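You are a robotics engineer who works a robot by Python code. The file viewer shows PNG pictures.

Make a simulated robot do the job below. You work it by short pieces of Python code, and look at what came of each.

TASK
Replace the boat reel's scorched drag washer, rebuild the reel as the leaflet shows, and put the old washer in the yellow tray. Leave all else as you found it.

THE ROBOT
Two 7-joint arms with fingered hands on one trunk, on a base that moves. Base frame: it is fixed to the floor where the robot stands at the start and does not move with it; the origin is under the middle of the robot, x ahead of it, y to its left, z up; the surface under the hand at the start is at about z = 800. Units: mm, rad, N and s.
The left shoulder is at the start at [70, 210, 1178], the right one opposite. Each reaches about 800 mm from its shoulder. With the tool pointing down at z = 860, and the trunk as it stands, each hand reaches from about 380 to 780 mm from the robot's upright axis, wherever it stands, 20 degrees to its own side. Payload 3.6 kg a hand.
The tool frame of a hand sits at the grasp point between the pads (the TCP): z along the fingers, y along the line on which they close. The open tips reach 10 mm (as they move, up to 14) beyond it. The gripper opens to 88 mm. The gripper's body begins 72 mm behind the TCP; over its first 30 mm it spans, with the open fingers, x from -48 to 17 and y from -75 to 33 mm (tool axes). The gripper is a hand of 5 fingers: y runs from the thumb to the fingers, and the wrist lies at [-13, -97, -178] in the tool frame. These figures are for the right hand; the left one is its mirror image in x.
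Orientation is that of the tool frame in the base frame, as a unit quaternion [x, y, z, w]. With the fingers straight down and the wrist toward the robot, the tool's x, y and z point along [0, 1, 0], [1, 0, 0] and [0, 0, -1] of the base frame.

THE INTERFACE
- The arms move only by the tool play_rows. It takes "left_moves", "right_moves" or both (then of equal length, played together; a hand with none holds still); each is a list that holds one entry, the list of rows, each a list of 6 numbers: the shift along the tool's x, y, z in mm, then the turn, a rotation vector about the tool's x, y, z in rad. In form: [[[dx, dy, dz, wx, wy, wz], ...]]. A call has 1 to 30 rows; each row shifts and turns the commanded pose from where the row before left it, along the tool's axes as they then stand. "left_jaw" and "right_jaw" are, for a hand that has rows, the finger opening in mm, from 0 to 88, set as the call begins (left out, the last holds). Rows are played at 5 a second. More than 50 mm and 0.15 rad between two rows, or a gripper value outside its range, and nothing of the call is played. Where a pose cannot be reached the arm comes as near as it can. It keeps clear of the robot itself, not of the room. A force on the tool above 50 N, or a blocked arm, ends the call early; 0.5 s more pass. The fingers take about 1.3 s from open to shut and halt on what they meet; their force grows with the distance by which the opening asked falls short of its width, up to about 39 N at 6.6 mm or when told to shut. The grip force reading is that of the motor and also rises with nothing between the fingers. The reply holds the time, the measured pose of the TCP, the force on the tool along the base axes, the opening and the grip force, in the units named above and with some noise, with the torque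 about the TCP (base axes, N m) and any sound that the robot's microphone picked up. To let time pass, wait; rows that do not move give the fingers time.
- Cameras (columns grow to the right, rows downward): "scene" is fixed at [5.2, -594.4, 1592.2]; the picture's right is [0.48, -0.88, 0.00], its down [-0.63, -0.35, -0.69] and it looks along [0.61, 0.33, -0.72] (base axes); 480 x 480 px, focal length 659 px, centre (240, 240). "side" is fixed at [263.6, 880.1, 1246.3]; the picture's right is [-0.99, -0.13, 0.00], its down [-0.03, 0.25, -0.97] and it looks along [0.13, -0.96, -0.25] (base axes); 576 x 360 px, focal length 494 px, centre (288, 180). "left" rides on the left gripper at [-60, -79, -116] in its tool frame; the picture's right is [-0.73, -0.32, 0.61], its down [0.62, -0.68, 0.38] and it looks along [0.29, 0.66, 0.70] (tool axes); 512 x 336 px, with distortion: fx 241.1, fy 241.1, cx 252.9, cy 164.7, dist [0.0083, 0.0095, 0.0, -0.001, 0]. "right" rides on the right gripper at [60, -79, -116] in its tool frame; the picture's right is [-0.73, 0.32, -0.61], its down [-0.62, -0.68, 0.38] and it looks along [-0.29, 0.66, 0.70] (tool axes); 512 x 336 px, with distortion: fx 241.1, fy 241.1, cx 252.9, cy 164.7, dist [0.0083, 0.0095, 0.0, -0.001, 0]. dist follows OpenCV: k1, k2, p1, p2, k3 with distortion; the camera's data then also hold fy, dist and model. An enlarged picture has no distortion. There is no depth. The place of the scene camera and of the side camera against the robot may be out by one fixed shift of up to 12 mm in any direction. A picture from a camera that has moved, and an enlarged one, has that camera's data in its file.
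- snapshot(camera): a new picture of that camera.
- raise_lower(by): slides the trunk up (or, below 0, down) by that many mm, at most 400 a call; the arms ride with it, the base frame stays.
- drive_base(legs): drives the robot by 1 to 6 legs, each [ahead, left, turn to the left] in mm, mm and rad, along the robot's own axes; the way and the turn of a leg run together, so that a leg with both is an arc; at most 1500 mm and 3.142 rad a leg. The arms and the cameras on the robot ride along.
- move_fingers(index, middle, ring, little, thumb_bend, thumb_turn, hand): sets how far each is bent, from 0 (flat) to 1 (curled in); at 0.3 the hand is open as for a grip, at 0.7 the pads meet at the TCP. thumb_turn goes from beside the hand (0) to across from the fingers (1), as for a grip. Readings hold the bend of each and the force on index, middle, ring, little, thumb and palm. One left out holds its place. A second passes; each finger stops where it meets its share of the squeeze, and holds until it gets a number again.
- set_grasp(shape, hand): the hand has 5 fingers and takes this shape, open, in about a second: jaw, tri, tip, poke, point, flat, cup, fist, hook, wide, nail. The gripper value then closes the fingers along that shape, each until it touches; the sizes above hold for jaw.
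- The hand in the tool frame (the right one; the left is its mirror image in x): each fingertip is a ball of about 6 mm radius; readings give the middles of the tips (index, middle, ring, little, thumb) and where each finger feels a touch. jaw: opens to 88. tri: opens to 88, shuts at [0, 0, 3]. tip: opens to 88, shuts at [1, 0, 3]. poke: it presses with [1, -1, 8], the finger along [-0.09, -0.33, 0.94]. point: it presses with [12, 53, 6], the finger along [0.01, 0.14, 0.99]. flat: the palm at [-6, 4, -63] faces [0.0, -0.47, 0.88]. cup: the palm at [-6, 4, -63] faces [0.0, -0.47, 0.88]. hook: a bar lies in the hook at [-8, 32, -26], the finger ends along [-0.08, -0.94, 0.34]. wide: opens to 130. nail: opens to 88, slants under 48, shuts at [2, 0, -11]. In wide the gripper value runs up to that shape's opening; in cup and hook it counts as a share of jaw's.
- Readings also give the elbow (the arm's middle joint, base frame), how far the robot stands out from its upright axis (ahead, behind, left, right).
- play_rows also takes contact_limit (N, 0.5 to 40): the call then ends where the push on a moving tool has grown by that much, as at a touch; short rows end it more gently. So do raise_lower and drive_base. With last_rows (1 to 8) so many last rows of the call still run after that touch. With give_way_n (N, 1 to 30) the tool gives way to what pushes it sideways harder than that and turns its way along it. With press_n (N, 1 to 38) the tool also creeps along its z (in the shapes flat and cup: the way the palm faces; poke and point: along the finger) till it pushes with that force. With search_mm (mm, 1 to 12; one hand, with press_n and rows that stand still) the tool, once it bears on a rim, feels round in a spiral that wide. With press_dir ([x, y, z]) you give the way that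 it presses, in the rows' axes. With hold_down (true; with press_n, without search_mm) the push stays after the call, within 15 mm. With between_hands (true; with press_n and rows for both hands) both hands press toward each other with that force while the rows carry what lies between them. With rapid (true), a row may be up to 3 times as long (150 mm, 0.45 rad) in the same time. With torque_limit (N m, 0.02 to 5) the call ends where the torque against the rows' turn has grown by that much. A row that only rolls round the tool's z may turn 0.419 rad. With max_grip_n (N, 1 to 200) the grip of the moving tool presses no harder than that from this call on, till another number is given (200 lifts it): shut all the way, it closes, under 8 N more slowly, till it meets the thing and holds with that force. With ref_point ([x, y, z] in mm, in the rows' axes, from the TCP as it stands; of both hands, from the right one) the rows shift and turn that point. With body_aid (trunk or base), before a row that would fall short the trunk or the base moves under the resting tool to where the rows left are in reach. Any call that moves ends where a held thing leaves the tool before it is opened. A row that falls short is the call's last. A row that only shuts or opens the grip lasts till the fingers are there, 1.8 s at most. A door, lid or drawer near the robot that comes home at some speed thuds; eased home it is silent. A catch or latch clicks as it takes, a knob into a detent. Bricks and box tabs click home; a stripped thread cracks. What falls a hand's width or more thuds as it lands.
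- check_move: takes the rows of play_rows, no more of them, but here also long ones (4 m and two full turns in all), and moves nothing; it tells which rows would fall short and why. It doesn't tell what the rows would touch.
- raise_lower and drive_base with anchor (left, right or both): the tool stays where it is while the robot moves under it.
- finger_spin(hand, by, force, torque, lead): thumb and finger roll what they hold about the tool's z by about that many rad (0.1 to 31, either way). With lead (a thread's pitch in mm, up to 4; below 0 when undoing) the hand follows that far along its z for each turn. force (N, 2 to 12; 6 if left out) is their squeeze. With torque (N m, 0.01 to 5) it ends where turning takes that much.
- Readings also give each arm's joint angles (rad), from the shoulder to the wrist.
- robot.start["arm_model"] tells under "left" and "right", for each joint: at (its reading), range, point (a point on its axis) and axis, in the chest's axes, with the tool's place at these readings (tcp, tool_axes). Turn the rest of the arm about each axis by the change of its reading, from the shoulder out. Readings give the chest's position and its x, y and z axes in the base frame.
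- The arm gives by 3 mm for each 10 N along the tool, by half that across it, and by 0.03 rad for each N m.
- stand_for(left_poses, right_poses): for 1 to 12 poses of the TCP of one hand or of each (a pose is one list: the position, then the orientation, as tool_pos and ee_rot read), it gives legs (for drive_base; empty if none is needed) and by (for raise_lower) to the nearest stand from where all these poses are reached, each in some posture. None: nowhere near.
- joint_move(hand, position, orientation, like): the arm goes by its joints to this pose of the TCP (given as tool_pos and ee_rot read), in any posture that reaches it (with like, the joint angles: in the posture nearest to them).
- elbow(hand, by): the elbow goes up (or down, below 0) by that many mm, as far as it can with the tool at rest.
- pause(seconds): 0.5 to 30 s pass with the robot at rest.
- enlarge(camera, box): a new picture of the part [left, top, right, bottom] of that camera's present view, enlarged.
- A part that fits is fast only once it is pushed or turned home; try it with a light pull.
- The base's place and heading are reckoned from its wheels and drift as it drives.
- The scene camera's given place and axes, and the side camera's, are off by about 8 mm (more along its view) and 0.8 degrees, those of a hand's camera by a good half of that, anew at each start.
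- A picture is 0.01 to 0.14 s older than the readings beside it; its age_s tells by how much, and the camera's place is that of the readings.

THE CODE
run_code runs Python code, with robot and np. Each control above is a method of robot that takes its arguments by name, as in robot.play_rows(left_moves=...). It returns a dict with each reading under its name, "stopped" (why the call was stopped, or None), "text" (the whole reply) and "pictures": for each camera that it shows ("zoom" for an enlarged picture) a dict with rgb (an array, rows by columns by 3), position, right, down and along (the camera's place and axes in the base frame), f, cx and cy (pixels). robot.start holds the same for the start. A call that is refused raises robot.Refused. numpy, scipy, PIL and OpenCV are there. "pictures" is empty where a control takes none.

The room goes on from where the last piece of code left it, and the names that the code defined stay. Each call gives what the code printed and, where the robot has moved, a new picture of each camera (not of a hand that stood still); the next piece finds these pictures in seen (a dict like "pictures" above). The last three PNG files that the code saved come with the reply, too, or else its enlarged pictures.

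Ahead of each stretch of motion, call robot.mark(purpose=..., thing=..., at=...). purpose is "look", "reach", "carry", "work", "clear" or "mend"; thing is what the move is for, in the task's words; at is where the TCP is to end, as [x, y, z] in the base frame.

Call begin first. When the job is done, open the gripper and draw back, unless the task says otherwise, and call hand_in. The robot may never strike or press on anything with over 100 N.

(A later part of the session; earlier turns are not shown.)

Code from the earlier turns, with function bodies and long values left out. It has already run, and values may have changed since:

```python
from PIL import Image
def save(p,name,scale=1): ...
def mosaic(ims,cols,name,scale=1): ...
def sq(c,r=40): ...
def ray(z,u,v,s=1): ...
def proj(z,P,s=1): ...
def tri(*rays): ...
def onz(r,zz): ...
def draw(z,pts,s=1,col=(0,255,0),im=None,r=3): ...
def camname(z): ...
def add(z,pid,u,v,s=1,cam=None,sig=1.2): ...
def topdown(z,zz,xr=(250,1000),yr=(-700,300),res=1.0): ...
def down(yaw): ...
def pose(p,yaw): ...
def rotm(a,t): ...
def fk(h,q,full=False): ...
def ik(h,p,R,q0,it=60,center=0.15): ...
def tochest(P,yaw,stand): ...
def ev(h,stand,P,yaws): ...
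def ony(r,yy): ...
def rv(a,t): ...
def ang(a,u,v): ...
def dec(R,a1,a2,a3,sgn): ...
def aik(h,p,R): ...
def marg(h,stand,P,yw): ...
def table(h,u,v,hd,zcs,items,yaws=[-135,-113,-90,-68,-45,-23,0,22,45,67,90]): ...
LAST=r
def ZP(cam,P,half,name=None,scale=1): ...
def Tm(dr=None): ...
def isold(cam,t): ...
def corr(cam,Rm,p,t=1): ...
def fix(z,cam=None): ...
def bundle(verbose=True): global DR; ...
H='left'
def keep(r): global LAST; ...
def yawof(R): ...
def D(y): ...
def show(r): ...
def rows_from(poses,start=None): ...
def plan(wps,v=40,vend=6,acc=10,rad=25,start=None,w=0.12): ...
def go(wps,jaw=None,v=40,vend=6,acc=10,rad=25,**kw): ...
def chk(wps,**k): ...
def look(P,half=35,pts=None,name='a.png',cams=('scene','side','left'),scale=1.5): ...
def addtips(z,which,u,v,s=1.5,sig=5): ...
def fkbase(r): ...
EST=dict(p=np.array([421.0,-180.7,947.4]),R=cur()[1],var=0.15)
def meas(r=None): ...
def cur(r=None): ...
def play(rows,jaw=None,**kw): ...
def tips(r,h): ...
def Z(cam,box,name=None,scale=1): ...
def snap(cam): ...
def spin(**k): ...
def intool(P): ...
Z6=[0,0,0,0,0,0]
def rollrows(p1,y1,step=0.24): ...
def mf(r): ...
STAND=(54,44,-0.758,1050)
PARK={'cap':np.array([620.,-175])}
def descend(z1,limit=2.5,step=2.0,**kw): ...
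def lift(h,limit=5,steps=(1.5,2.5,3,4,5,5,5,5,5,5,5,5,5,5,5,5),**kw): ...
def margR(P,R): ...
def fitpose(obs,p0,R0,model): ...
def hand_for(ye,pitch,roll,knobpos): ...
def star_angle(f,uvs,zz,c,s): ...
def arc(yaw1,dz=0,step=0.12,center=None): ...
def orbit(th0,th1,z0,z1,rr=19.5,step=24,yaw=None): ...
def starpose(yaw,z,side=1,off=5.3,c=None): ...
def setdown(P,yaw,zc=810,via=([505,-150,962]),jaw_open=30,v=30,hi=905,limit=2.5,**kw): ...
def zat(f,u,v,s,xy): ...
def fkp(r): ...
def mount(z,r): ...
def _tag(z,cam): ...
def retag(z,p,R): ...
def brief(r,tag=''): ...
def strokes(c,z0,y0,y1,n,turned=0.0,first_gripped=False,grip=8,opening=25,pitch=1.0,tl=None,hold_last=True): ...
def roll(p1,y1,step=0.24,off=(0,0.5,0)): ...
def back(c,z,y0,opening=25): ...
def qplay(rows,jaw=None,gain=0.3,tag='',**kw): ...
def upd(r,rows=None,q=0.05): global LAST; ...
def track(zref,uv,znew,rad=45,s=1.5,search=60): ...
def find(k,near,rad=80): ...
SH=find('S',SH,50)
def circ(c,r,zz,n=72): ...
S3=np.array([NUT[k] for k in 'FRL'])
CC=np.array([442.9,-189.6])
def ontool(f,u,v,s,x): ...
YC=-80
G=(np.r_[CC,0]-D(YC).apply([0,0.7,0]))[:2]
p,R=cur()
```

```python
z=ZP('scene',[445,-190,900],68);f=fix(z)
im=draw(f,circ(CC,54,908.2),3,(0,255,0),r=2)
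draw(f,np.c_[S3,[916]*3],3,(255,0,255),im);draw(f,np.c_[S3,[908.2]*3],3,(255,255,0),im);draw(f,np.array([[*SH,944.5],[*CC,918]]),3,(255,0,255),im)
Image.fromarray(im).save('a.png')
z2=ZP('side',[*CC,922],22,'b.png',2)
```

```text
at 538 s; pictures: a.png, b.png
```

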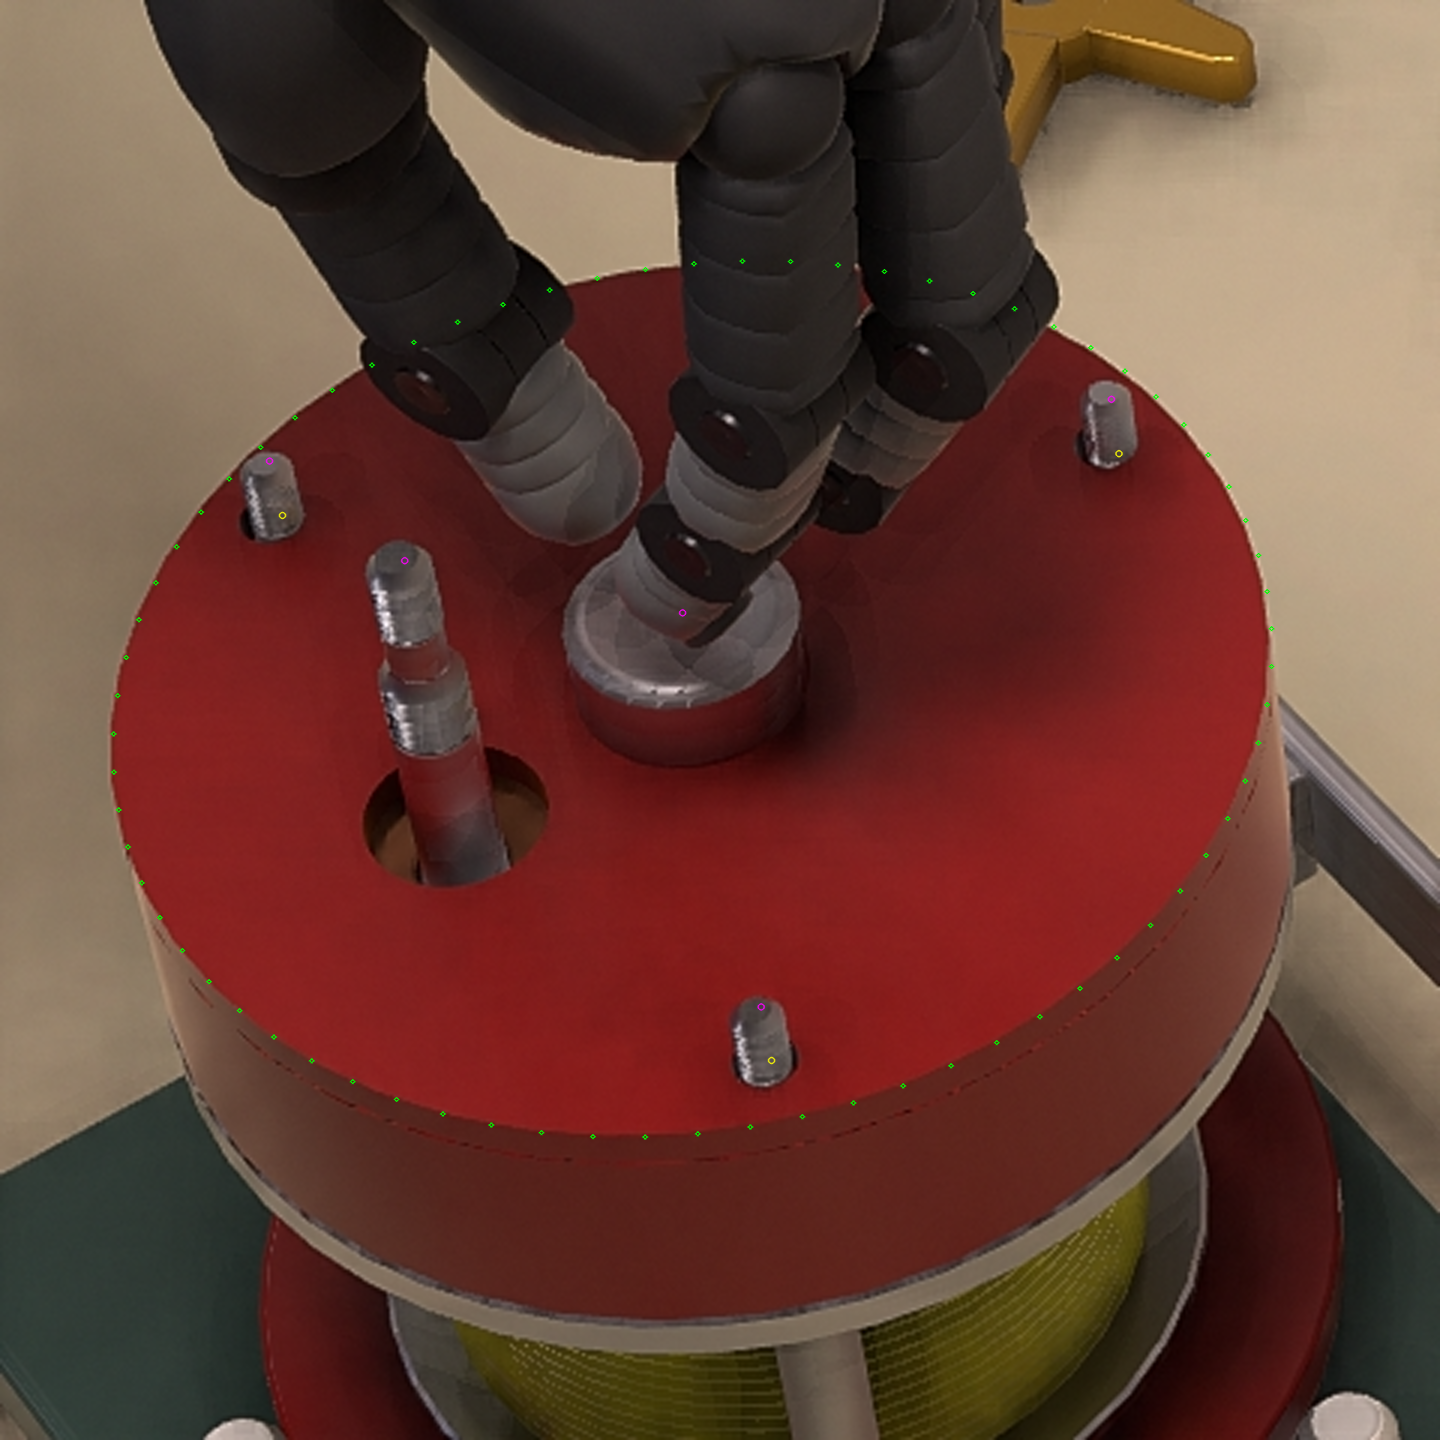

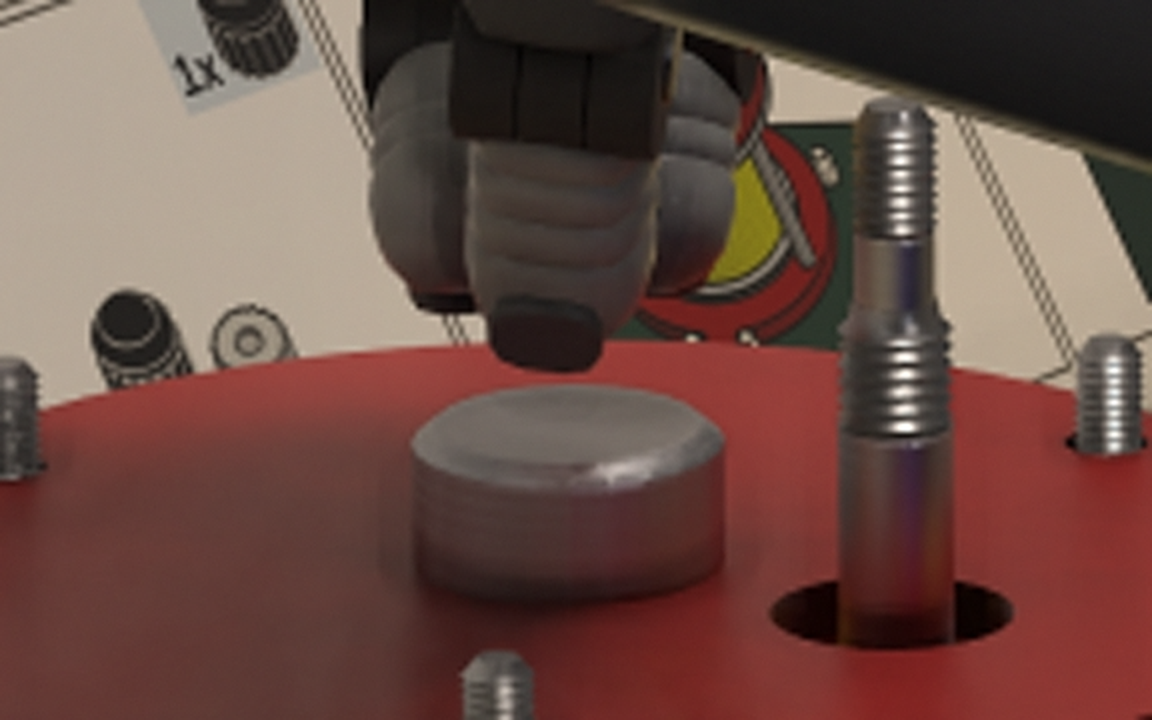

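```python
CC2=CC+[-0.1,0.3];G=(np.r_[CC2,0]-D(YC).apply([0,0.45,0]))[:2]
robot.mark(purpose='mend',thing='red cover',at=[*G,917.8])
r=qplay(rows_from([(np.r_[G,z],D(YC)) for z in (933.5,932,929,925.5,922,919.8,918.8)]),jaw=28,tag='down')
r=play([Z6]*6,press_n=3.5)
zs=look([*CC,914],22,cams=('scene','side','left'))
```

```text
down t 540.1 p [ 441.  -189.1  918.8] yaw -80 F [0.  0.2 0. ] Mz 0.01 open 27.6 ff [0.0, 0.0, 0.0]  
t 541.4 stop: None | p [ 443.8 -189.8  915.9] yaw -80.2 tilt [-0.1  -0.12] F [-0.2, 0.3, 3.8] M [0.08, 0.01, -0.01] open 28.5 grip 0.1 ff [0.0, 0.6, 0.0, 0.0, 3.5, 0.0]
   tips [[-8.8, 19.8, 2.7], [6.9, 19.7, 2.8], [20.8, -6.1, -45.9], [31.5, -6.8, -52.2], [-0.4, -21.0, 1.2]] q [2.026, 0.902, -1.915, 2.257, 1.33, -0.925, 0.838] chest z 1050.2
   * left_mean force: [0.16, 0.06, 2.23]
   * left_touch: [-, [11.5, 19.4, 9.6], -, -, [-3.4, -23.9, 9.7]]
   * right_mean force: [-0.18, 0.11, 0.0]
   * left joints allow a turn about the tool's z of: [1.92, -2.443]
   est [ 443.8 -189.8  915.9]
at 541 s; pictures: scene, left, side, a.png
```

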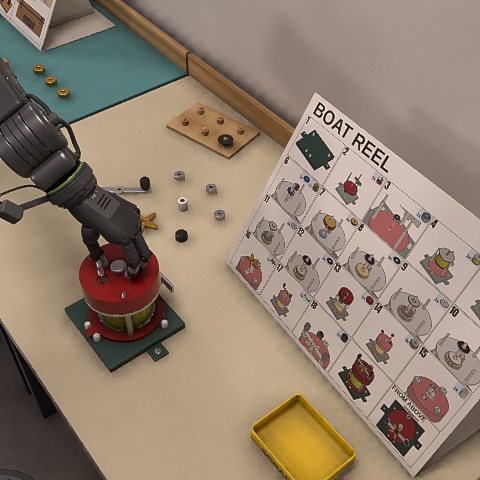

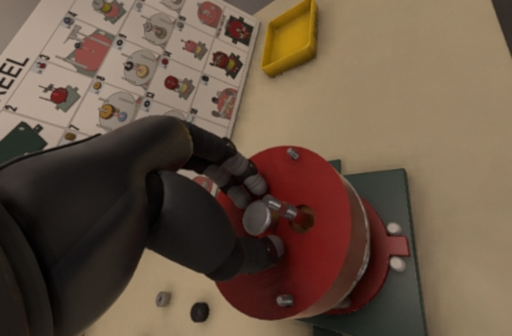

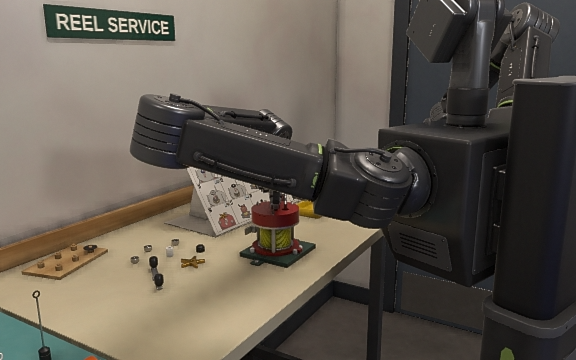

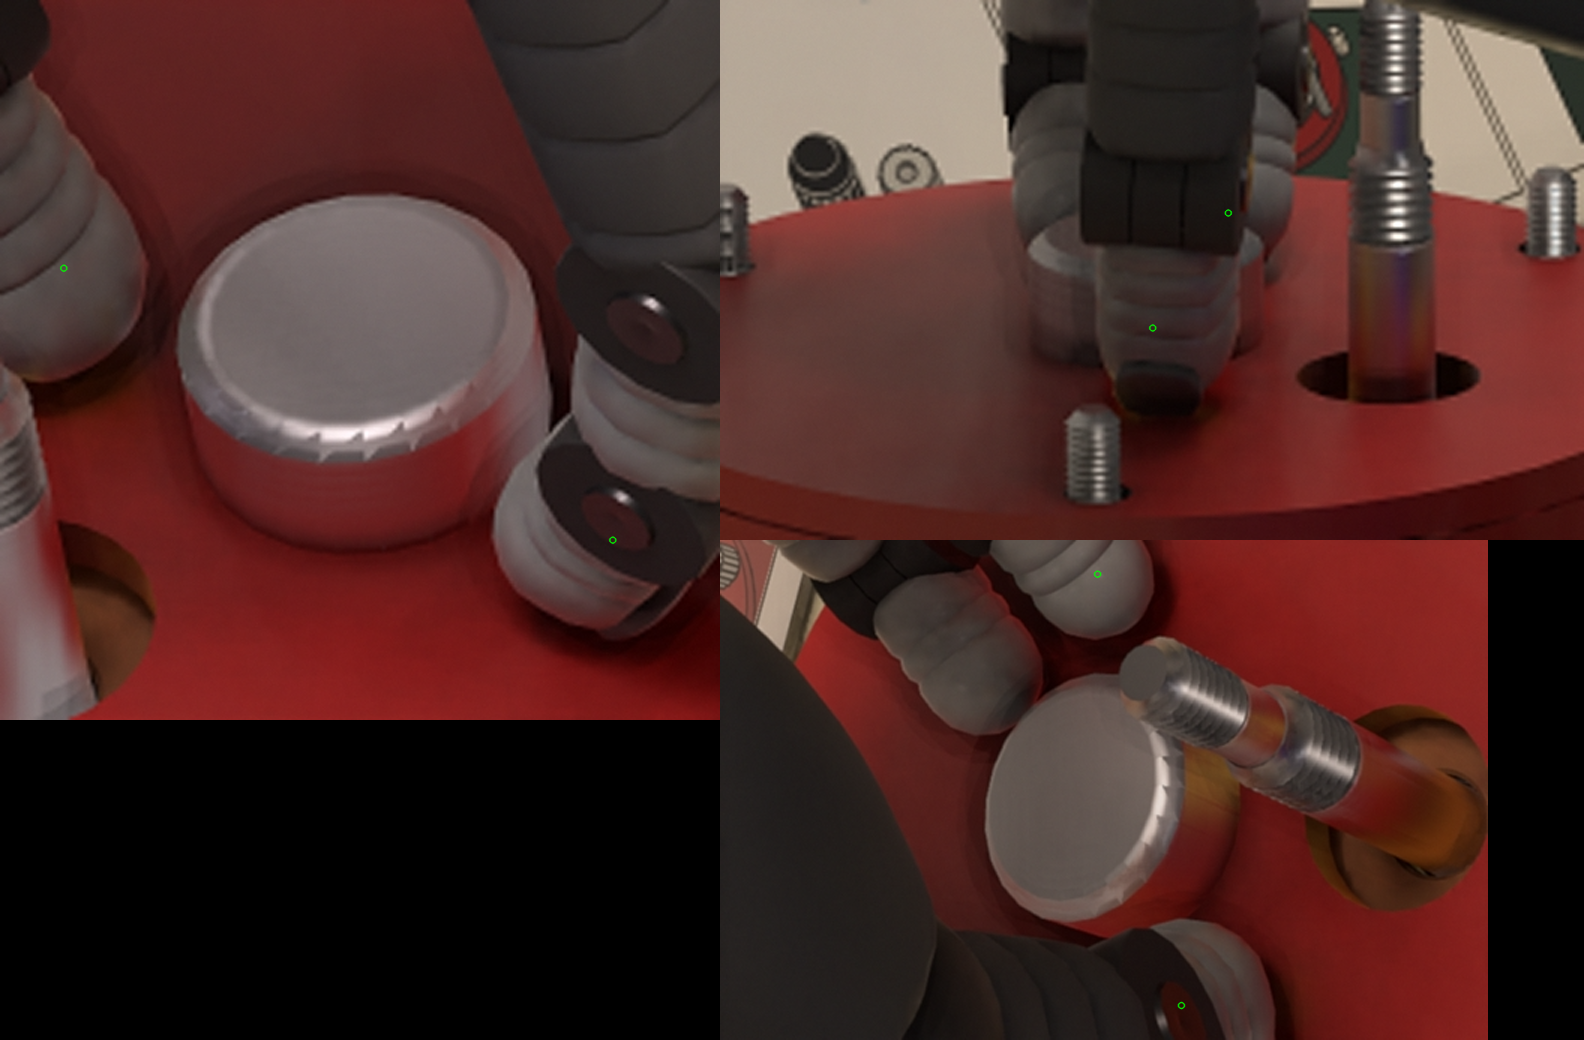

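```python
fl=fix(zs[2]);p,R=cur()
o,d=ray(fl,1073-720,790-540,1.5);o=R.inv().apply(o-p);d=R.inv().apply(d)
for zt in (-0.5,-1.5): print(o+d*(zt-o[2])/d[2])
r=play([[0.5,0,0,0,0,0],[0.4,0,0,0,0,0]]+[Z6]*8,jaw=0,max_grip_n=12,press_n=3)
zc0z=ZP('left',[*CC,910],70);zc0b=ZP('left',[*CC,915],22)
zs=look([*CC,914],22,cams=('scene','side','left'))
```

```text
[ 0.54  0.16 -0.5 ]
[ 0.  -0.5 -1.5]
t 543.9 stop: None | p [ 444.2 -189.7  915.7] yaw -80.2 tilt [-0.23 -0.02] F [-1.0, -0.3, 2.8] M [0.01, 0.04, -0.03] open 16.8 grip 12.5 ff [5.6, 5.8, 0.0, 0.0, 12.6, 0.0]
   tips [[-6.8, 13.0, 2.7], [8.5, 13.8, 3.0], [21.0, -4.4, -55.3], [30.7, -4.9, -59.6], [0.1, -14.9, 1.8]] q [2.025, 0.904, -1.915, 2.257, 1.33, -0.925, 0.836] chest z 1050.2
   * left_mean force: [-0.89, 0.08, 2.79]
   * left_touch: [[-5.0, 10.0, 3.3], [6.2, 11.4, 3.6], -, -, [-0.1, -12.3, 4.2]]
   * right_mean force: [-0.18, -0.11, 0.08]
   * left joints allow a turn about the tool's z of: [1.92, -2.443]
   est [ 444.2 -189.7  915.7]
at 544 s; pictures: scene, left, side, a.png
```

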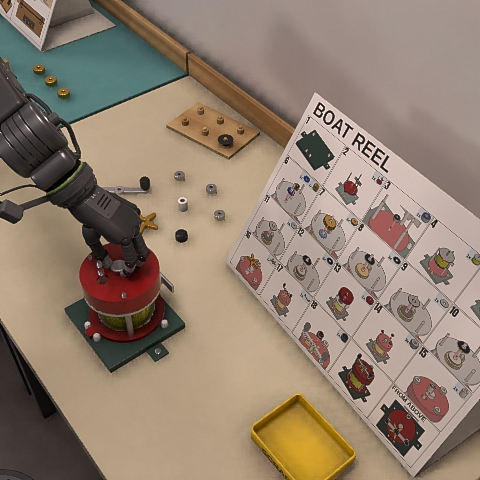

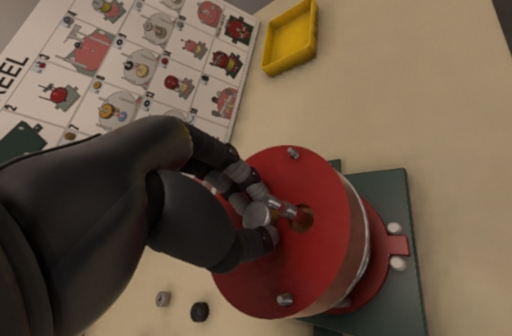

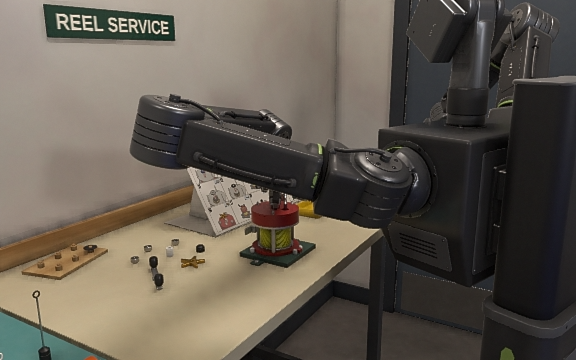

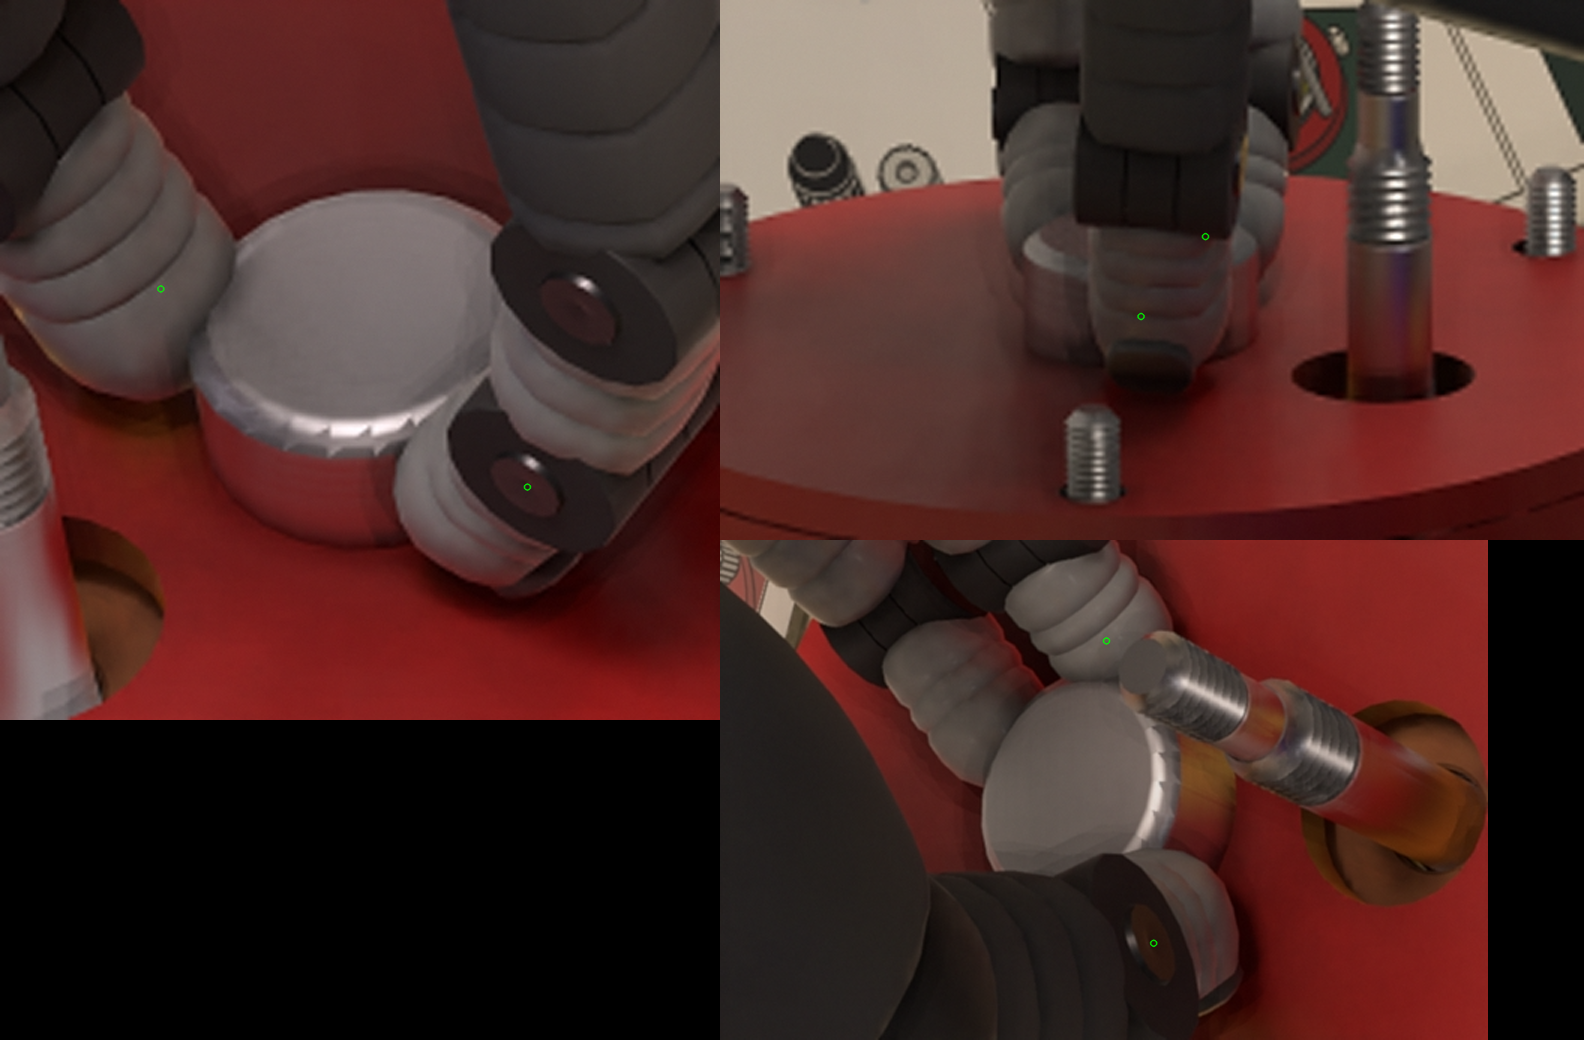

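```python
robot.mark(purpose='carry',thing='red cover',at=[*G,931])
p,R=cur()
r=play(rows_from([(p+[-0.3,0,z],R) for z in (1,2,3.2,4.5,6,7.5,9,10.5,12,13.5,15)])+[Z6]*3,contact_limit=7.5)
zs=look([*CC,925],55,cams=('scene','side','left'))
def bossuv():
    z=Z('left',[225,185,317,245]);return z
B1=bossuv();save(B1,'b.png',1.5)
```

```text
t 546.9 stop: None | p [ 442.6 -190.   931.2] yaw -80.2 tilt [-0.1  -0.12] F [-0.5, -0.4, -1.2] M [0.01, 0.01, -0.01] open 16.0 grip 11.4 ff [4.9, 6.5, 0.0, 0.0, 10.7, 0.0]
   tips [[-7.0, 11.7, 2.0], [8.5, 13.8, 3.0], [21.0, -4.4, -55.3], [30.7, -4.9, -59.6], [0.1, -14.9, 1.8]] q [2.049, 0.906, -1.888, 2.25, 1.381, -0.948, 0.813] chest z 1050.2
   * left_mean force: [0.28, -0.03, -1.58]
   * left_touch: [[-4.7, 10.1, 2.8], [7.3, 11.2, 3.0], -, -, [1.0, -9.6, 2.9]]
   * right_mean force: [0.01, 0.21, 0.07]
   * left joints allow a turn about the tool's z of: [1.92, -2.269]
   est [ 443.3  -189.84  930.93]
at 547 s; pictures: scene, left, side, a.png, b.png
```

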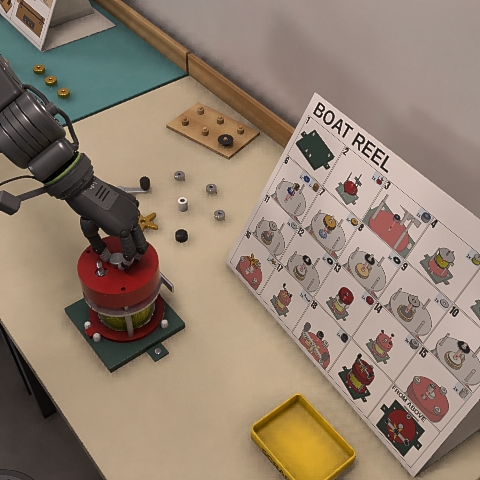

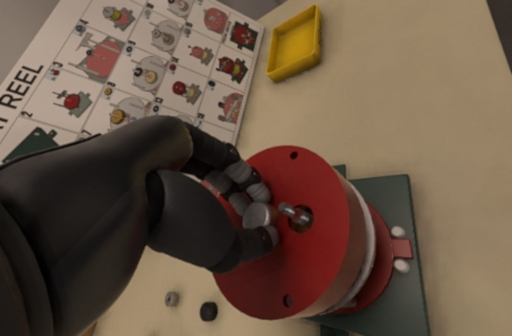

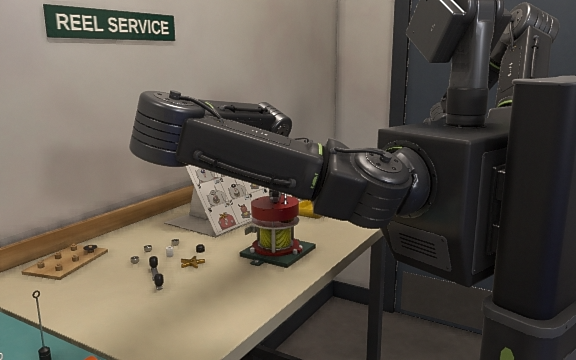

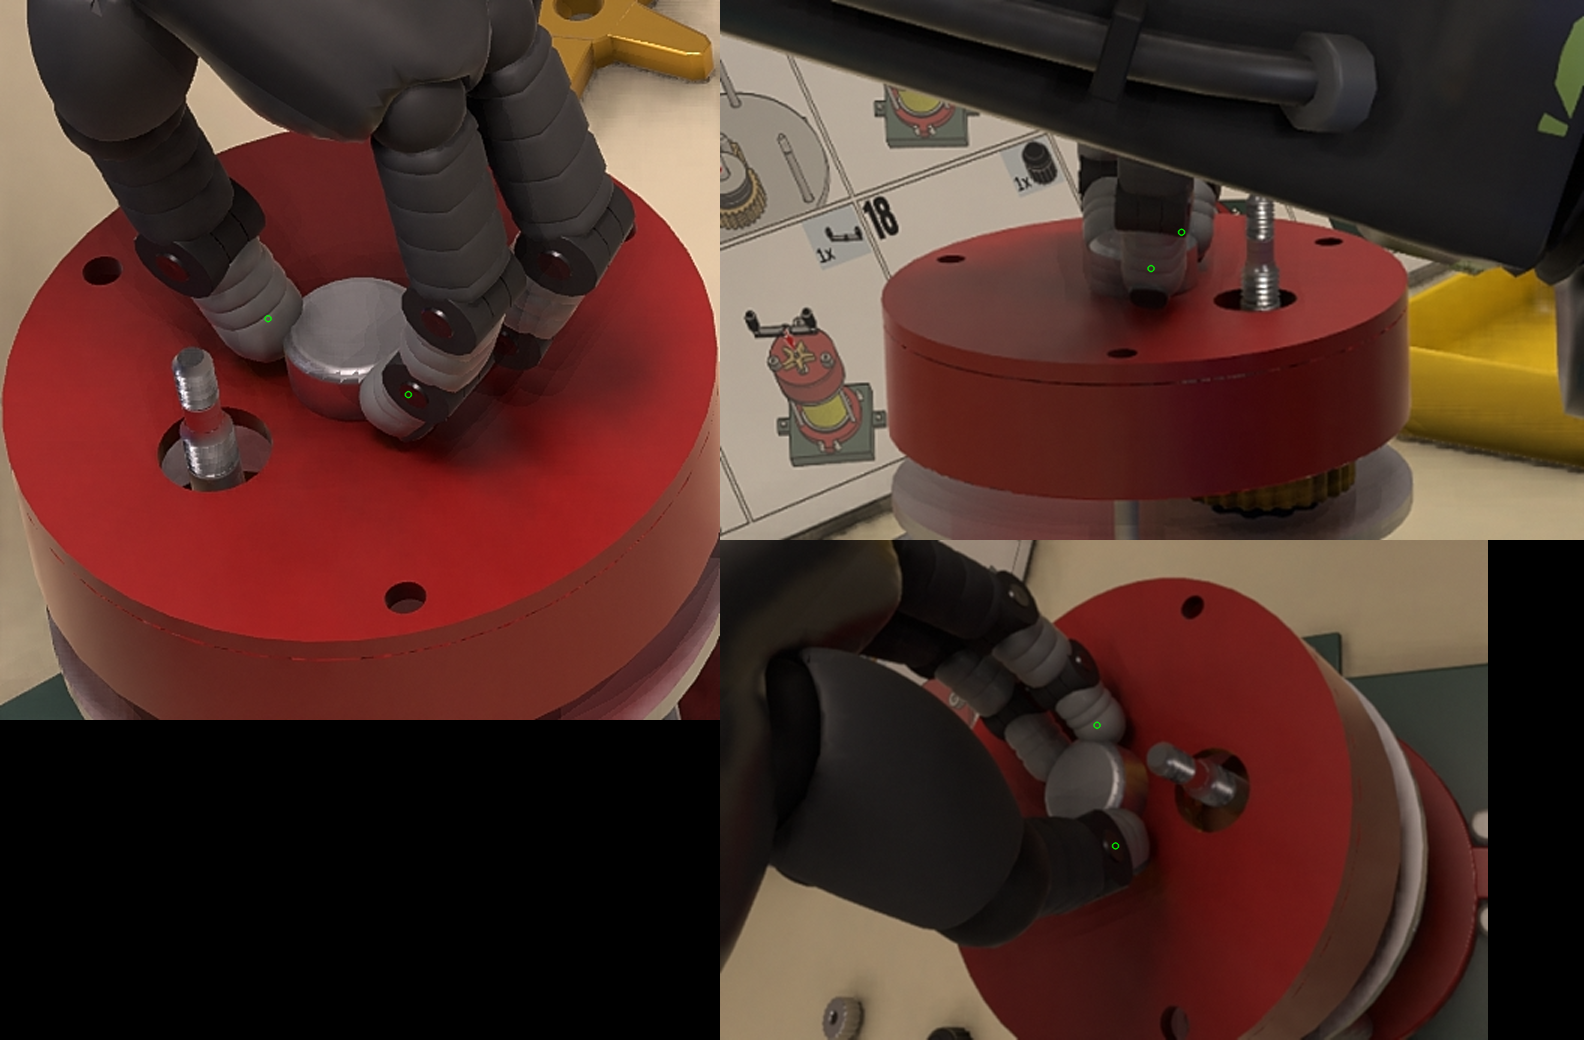

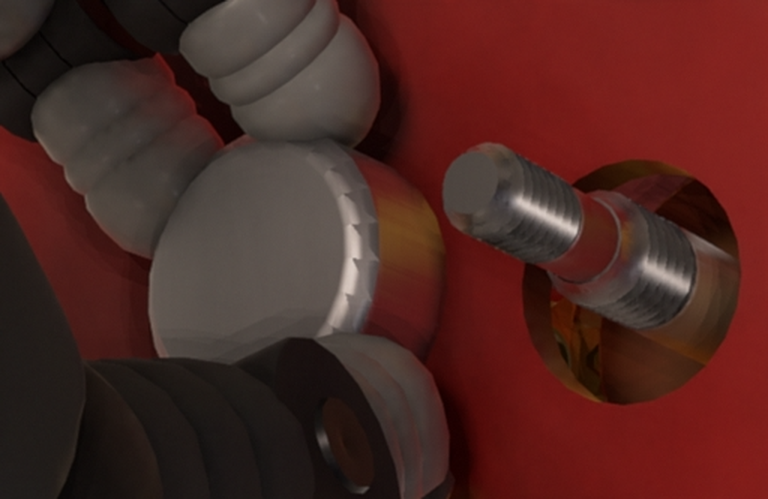

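```python
robot.mark(purpose='carry',thing='red cover',at=[*G,960])
p,R=cur()
r=play(rows_from([(p+[-0.4*min(1,z/6),0,z],R) for z in (1.5,3.5,6,9,12,15,18,21,24,27,29)]),contact_limit=3)
B2=bossuv()
zs=look([*CC,935],65,cams=('scene','side','left'))
mosaic([B1,B2],2,'b.png',1.5)
```

```text
t 549.6 stop: None | p [ 443.5 -189.4  960.6] yaw -80.2 tilt [-0.1  -0.12] F [-0.2, -1.2, -1.2] M [0.03, -0.02, -0.02] open 16.0 grip 11.7 ff [4.8, 6.7, 0.0, 0.0, 10.8, 0.0]
   tips [[-7.0, 11.7, 2.0], [8.5, 13.8, 3.0], [21.0, -4.4, -55.3], [30.7, -4.9, -59.6], [0.1, -14.9, 1.8]] q [2.096, 0.908, -1.838, 2.222, 1.487, -0.995, 0.761] chest z 1050.2
   * left_touch: [[-5.2, 8.8, 3.9], [7.5, 10.4, 2.6], -, -, [1.2, -10.0, 1.9]]
   * left joints allow a turn about the tool's z of: [1.745, -2.269]
   est [ 443.12 -189.68  960.18]
at 550 s; pictures: scene, left, side, a.png, b.png
```

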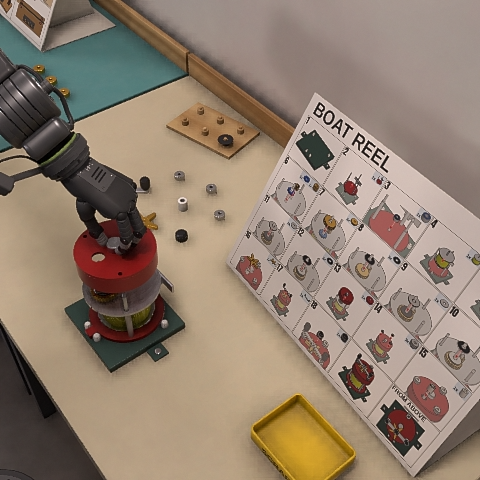

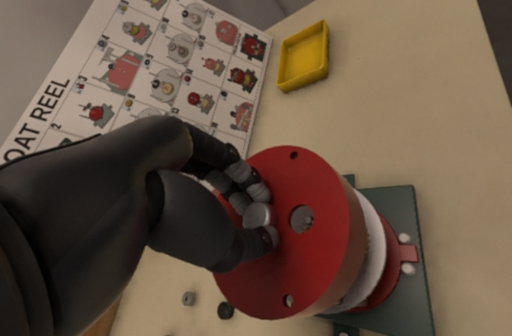

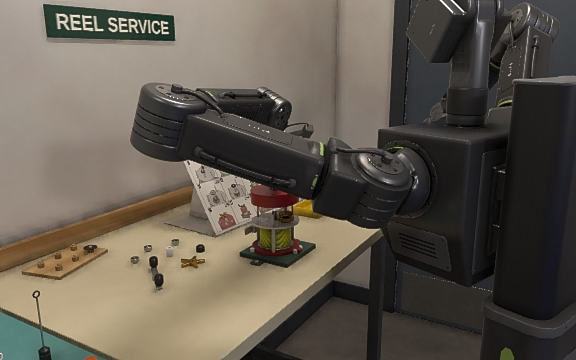

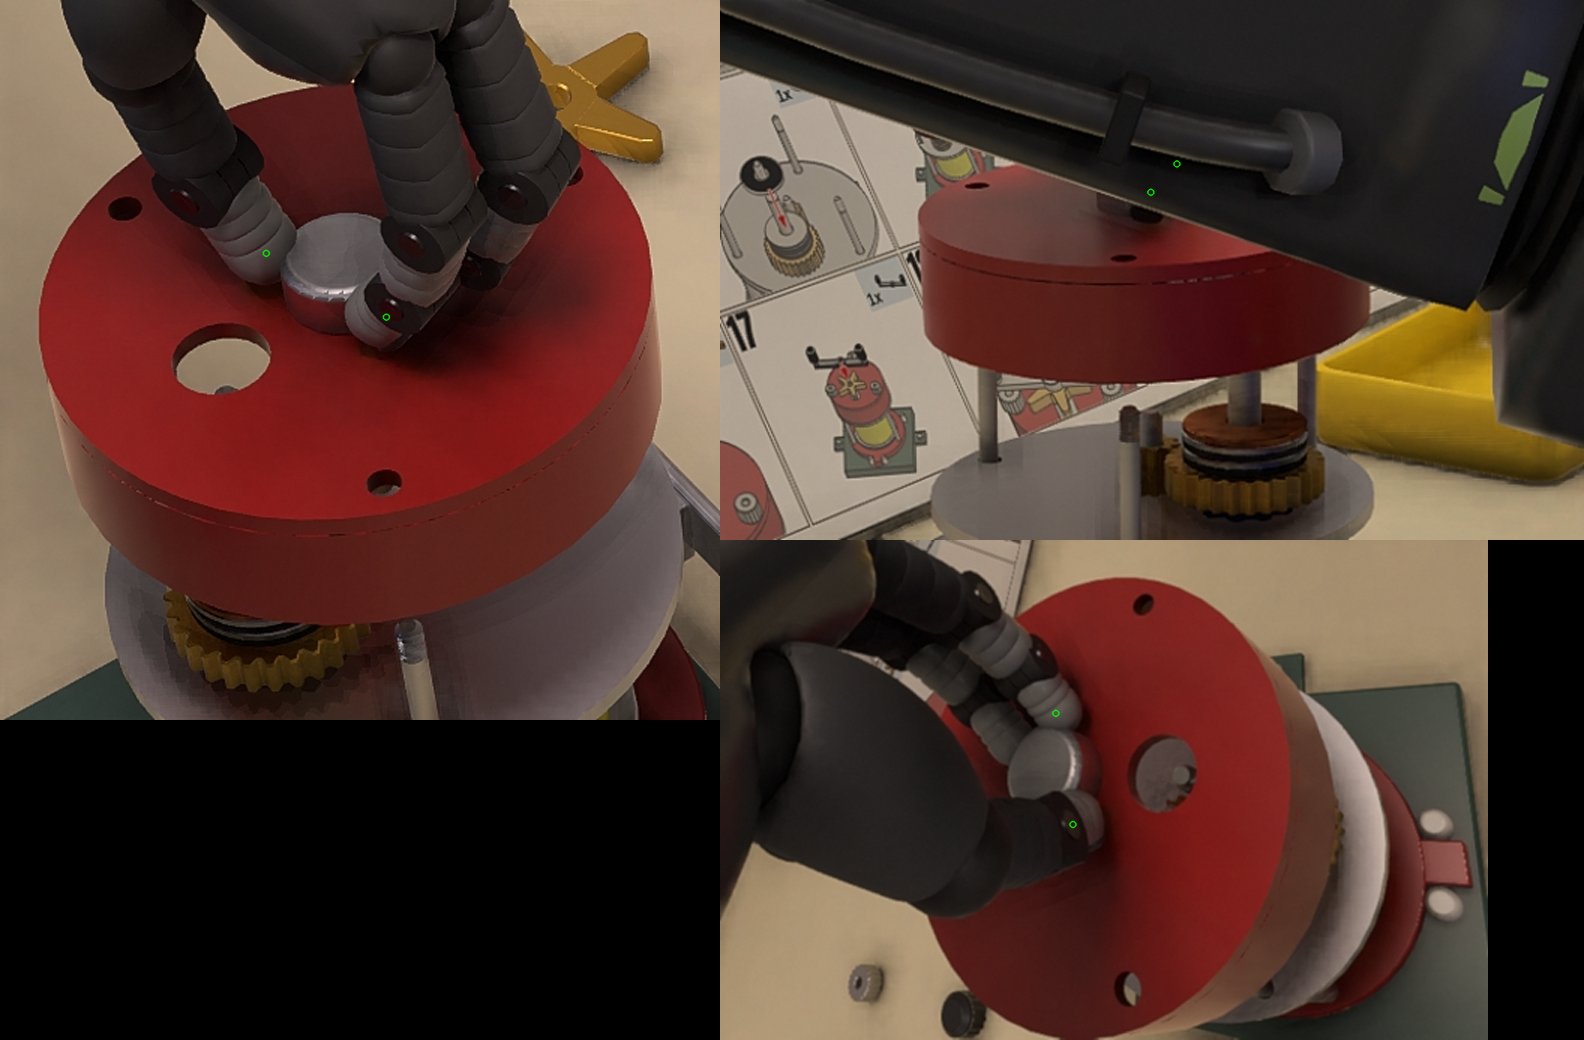

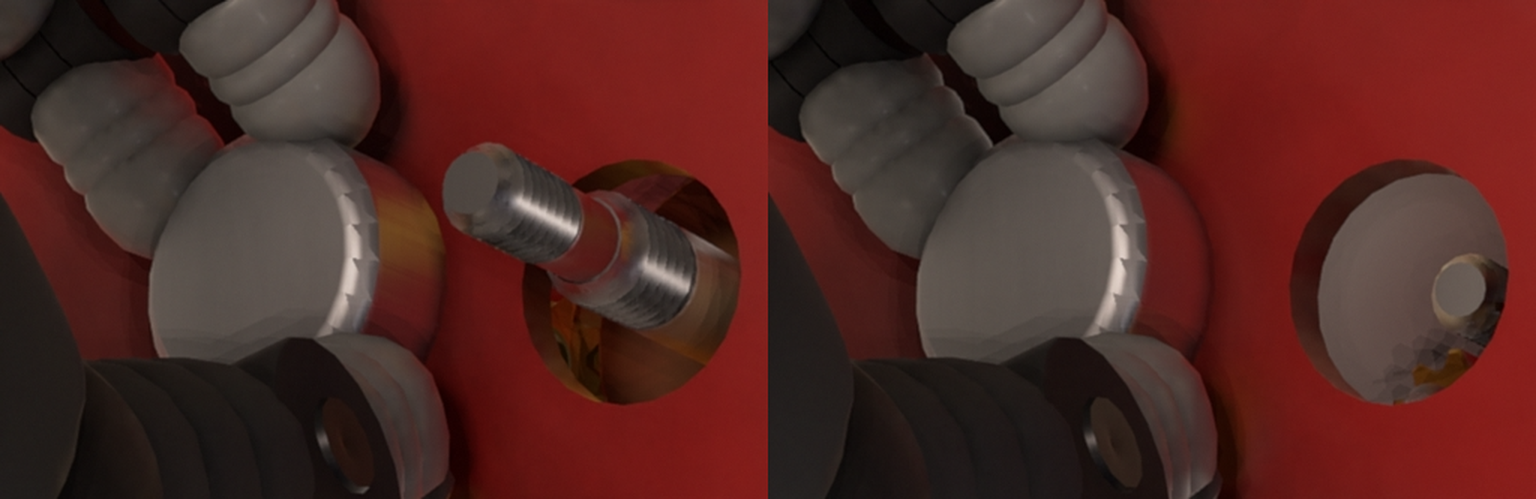

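```python
PARK['cover']=np.array([550.,5.]);P=PARK['cover']
print([marg(H,STAND,np.r_[P,zz],-80) for zz in (836,900,990)])
p,R=cur()
wps=[([p[0],p[1],1000],R),([505,-75,1000],R),([*P,930],R),([*P,844],R)]
chk(wps,rad=28,vend=3,v=22,acc=4)
robot.mark(purpose='carry',thing='red cover',at=[*P,836.5])
r=go(wps,rad=28,vend=3,v=22,acc=4)
if not r['stopped']: r=descend(832,limit=3.0,step=1.3)
zs=look([*P,825],65,cams=('scene','left'))
```

```text
[np.float64(0.23635255413546163), np.float64(0.23286097276156026), np.float64(0.3144780669597176)]
22 every row is in reach
left fingertips at the last pose, as now bent (base frame): [[545.0, -6.0, 841.0], [560.0, -5.0, 841.0], [569.0, 15.0, 899.0], [579.0, 17.0, 903.0], [547.0, 21.0, 842.0]]
t 554.4 stop: None | p [549.6   9.4 844.3] yaw -79.8 tilt [ 0.25 -0.21] F [0.3, -0.4, -1.6] M [0.03, 0.01, 0.01] open 15.1 grip 12.1 ff [4.6, 7.2, 0.0, 0.0, 10.4, 0.0]
   tips [[-6.9, 11.3, 2.1], [6.6, 13.9, 3.3], [21.0, -4.4, -55.3], [30.7, -4.9, -59.6], [0.1, -14.9, 1.8]] q [1.967, 1.728, -2.033, 2.3, 1.51, -0.909, -0.058] chest z 1049.4
   * left_touch: [[-3.8, 8.8, 2.4], [5.5, 9.7, 2.4], -, -, [1.1, -10.1, 2.3]]
   * left joints allow a turn about the tool's z of: [1.571, -0.698]
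   est [549.79   7.3  844.16]
t 556.5 stop: stopped in row 8 (left hand): the force on the tool changed by as much as was asked; the commanded pose now lies on the row's line, as far along as the tool got | p [549.8   7.5 837.8] yaw -79.8 tilt [ 0.25 -0.21] F [-0.1, -0.5, -1.4] M [-0.07, -0.01, -0.02] open 15.7 grip 11.8 ff [4.6, 7.5, 0.0, 0.1, 10.3, 0.0]
   tips [[-6.9, 11.3, 2.1], [6.6, 13.9, 3.3], [21.0, -4.4, -55.3], [30.7, -4.9, -59.6], [-0.5, -14.4, 2.4]] q [1.95, 1.721, -2.042, 2.299, 1.492, -0.887, -0.054] chest z 1049.4
   * left_touch: [[-3.9, 8.6, 2.7], [6.1, 11.6, 3.4], -, -, [-0.4, -10.0, 2.2]]
   * left joints allow a turn about the tool's z of: [1.745, -0.698]
   * stopped in row 8 (left hand): the force on the tool changed by as much as was asked; the commanded pose now lies on the row's line, as far along as the tool got
   est [549.8   7.5 837.8]
at 557 s; pictures: scene, left, side, a.png
```

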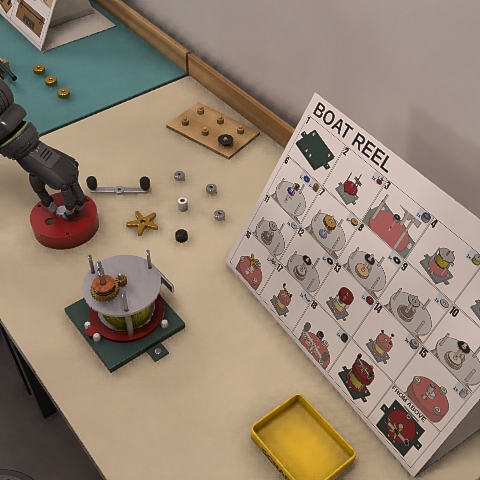

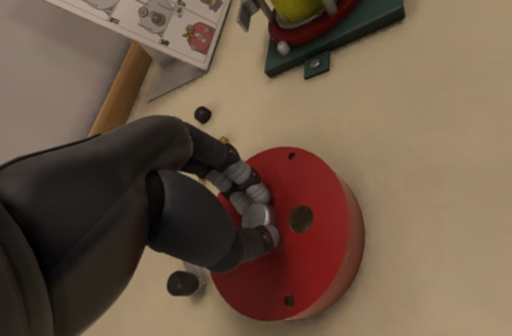

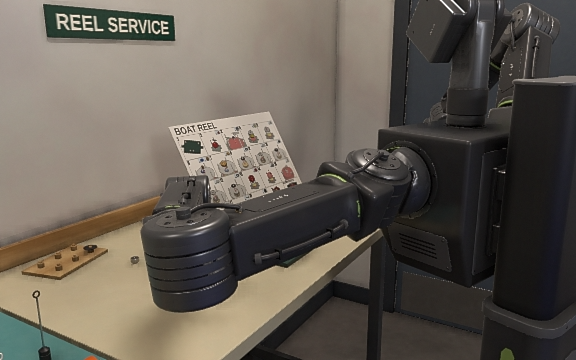

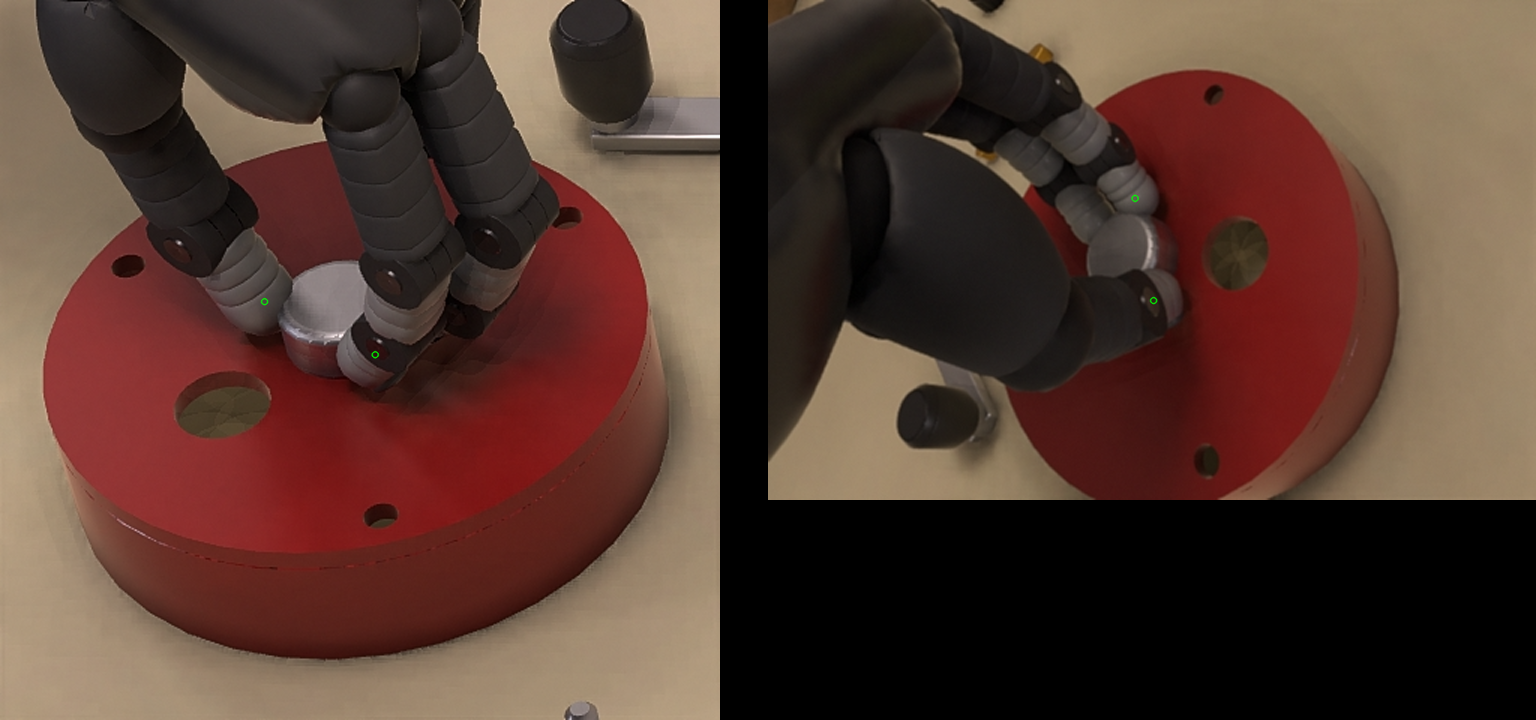

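```python
print(LAST['left_elbow'])
zw=ZP('scene',[*SH,905],32,'a.png',2.5)
zp=ZP('scene',[858.5,-126.5,815],32,'b.png',2)
zr=ZP('scene',[445,-190,900],68,'c.png',2)
```

```text
[449.1, 383.4, 1029.0]
at 557 s; pictures: a.png, b.png, c.png
```

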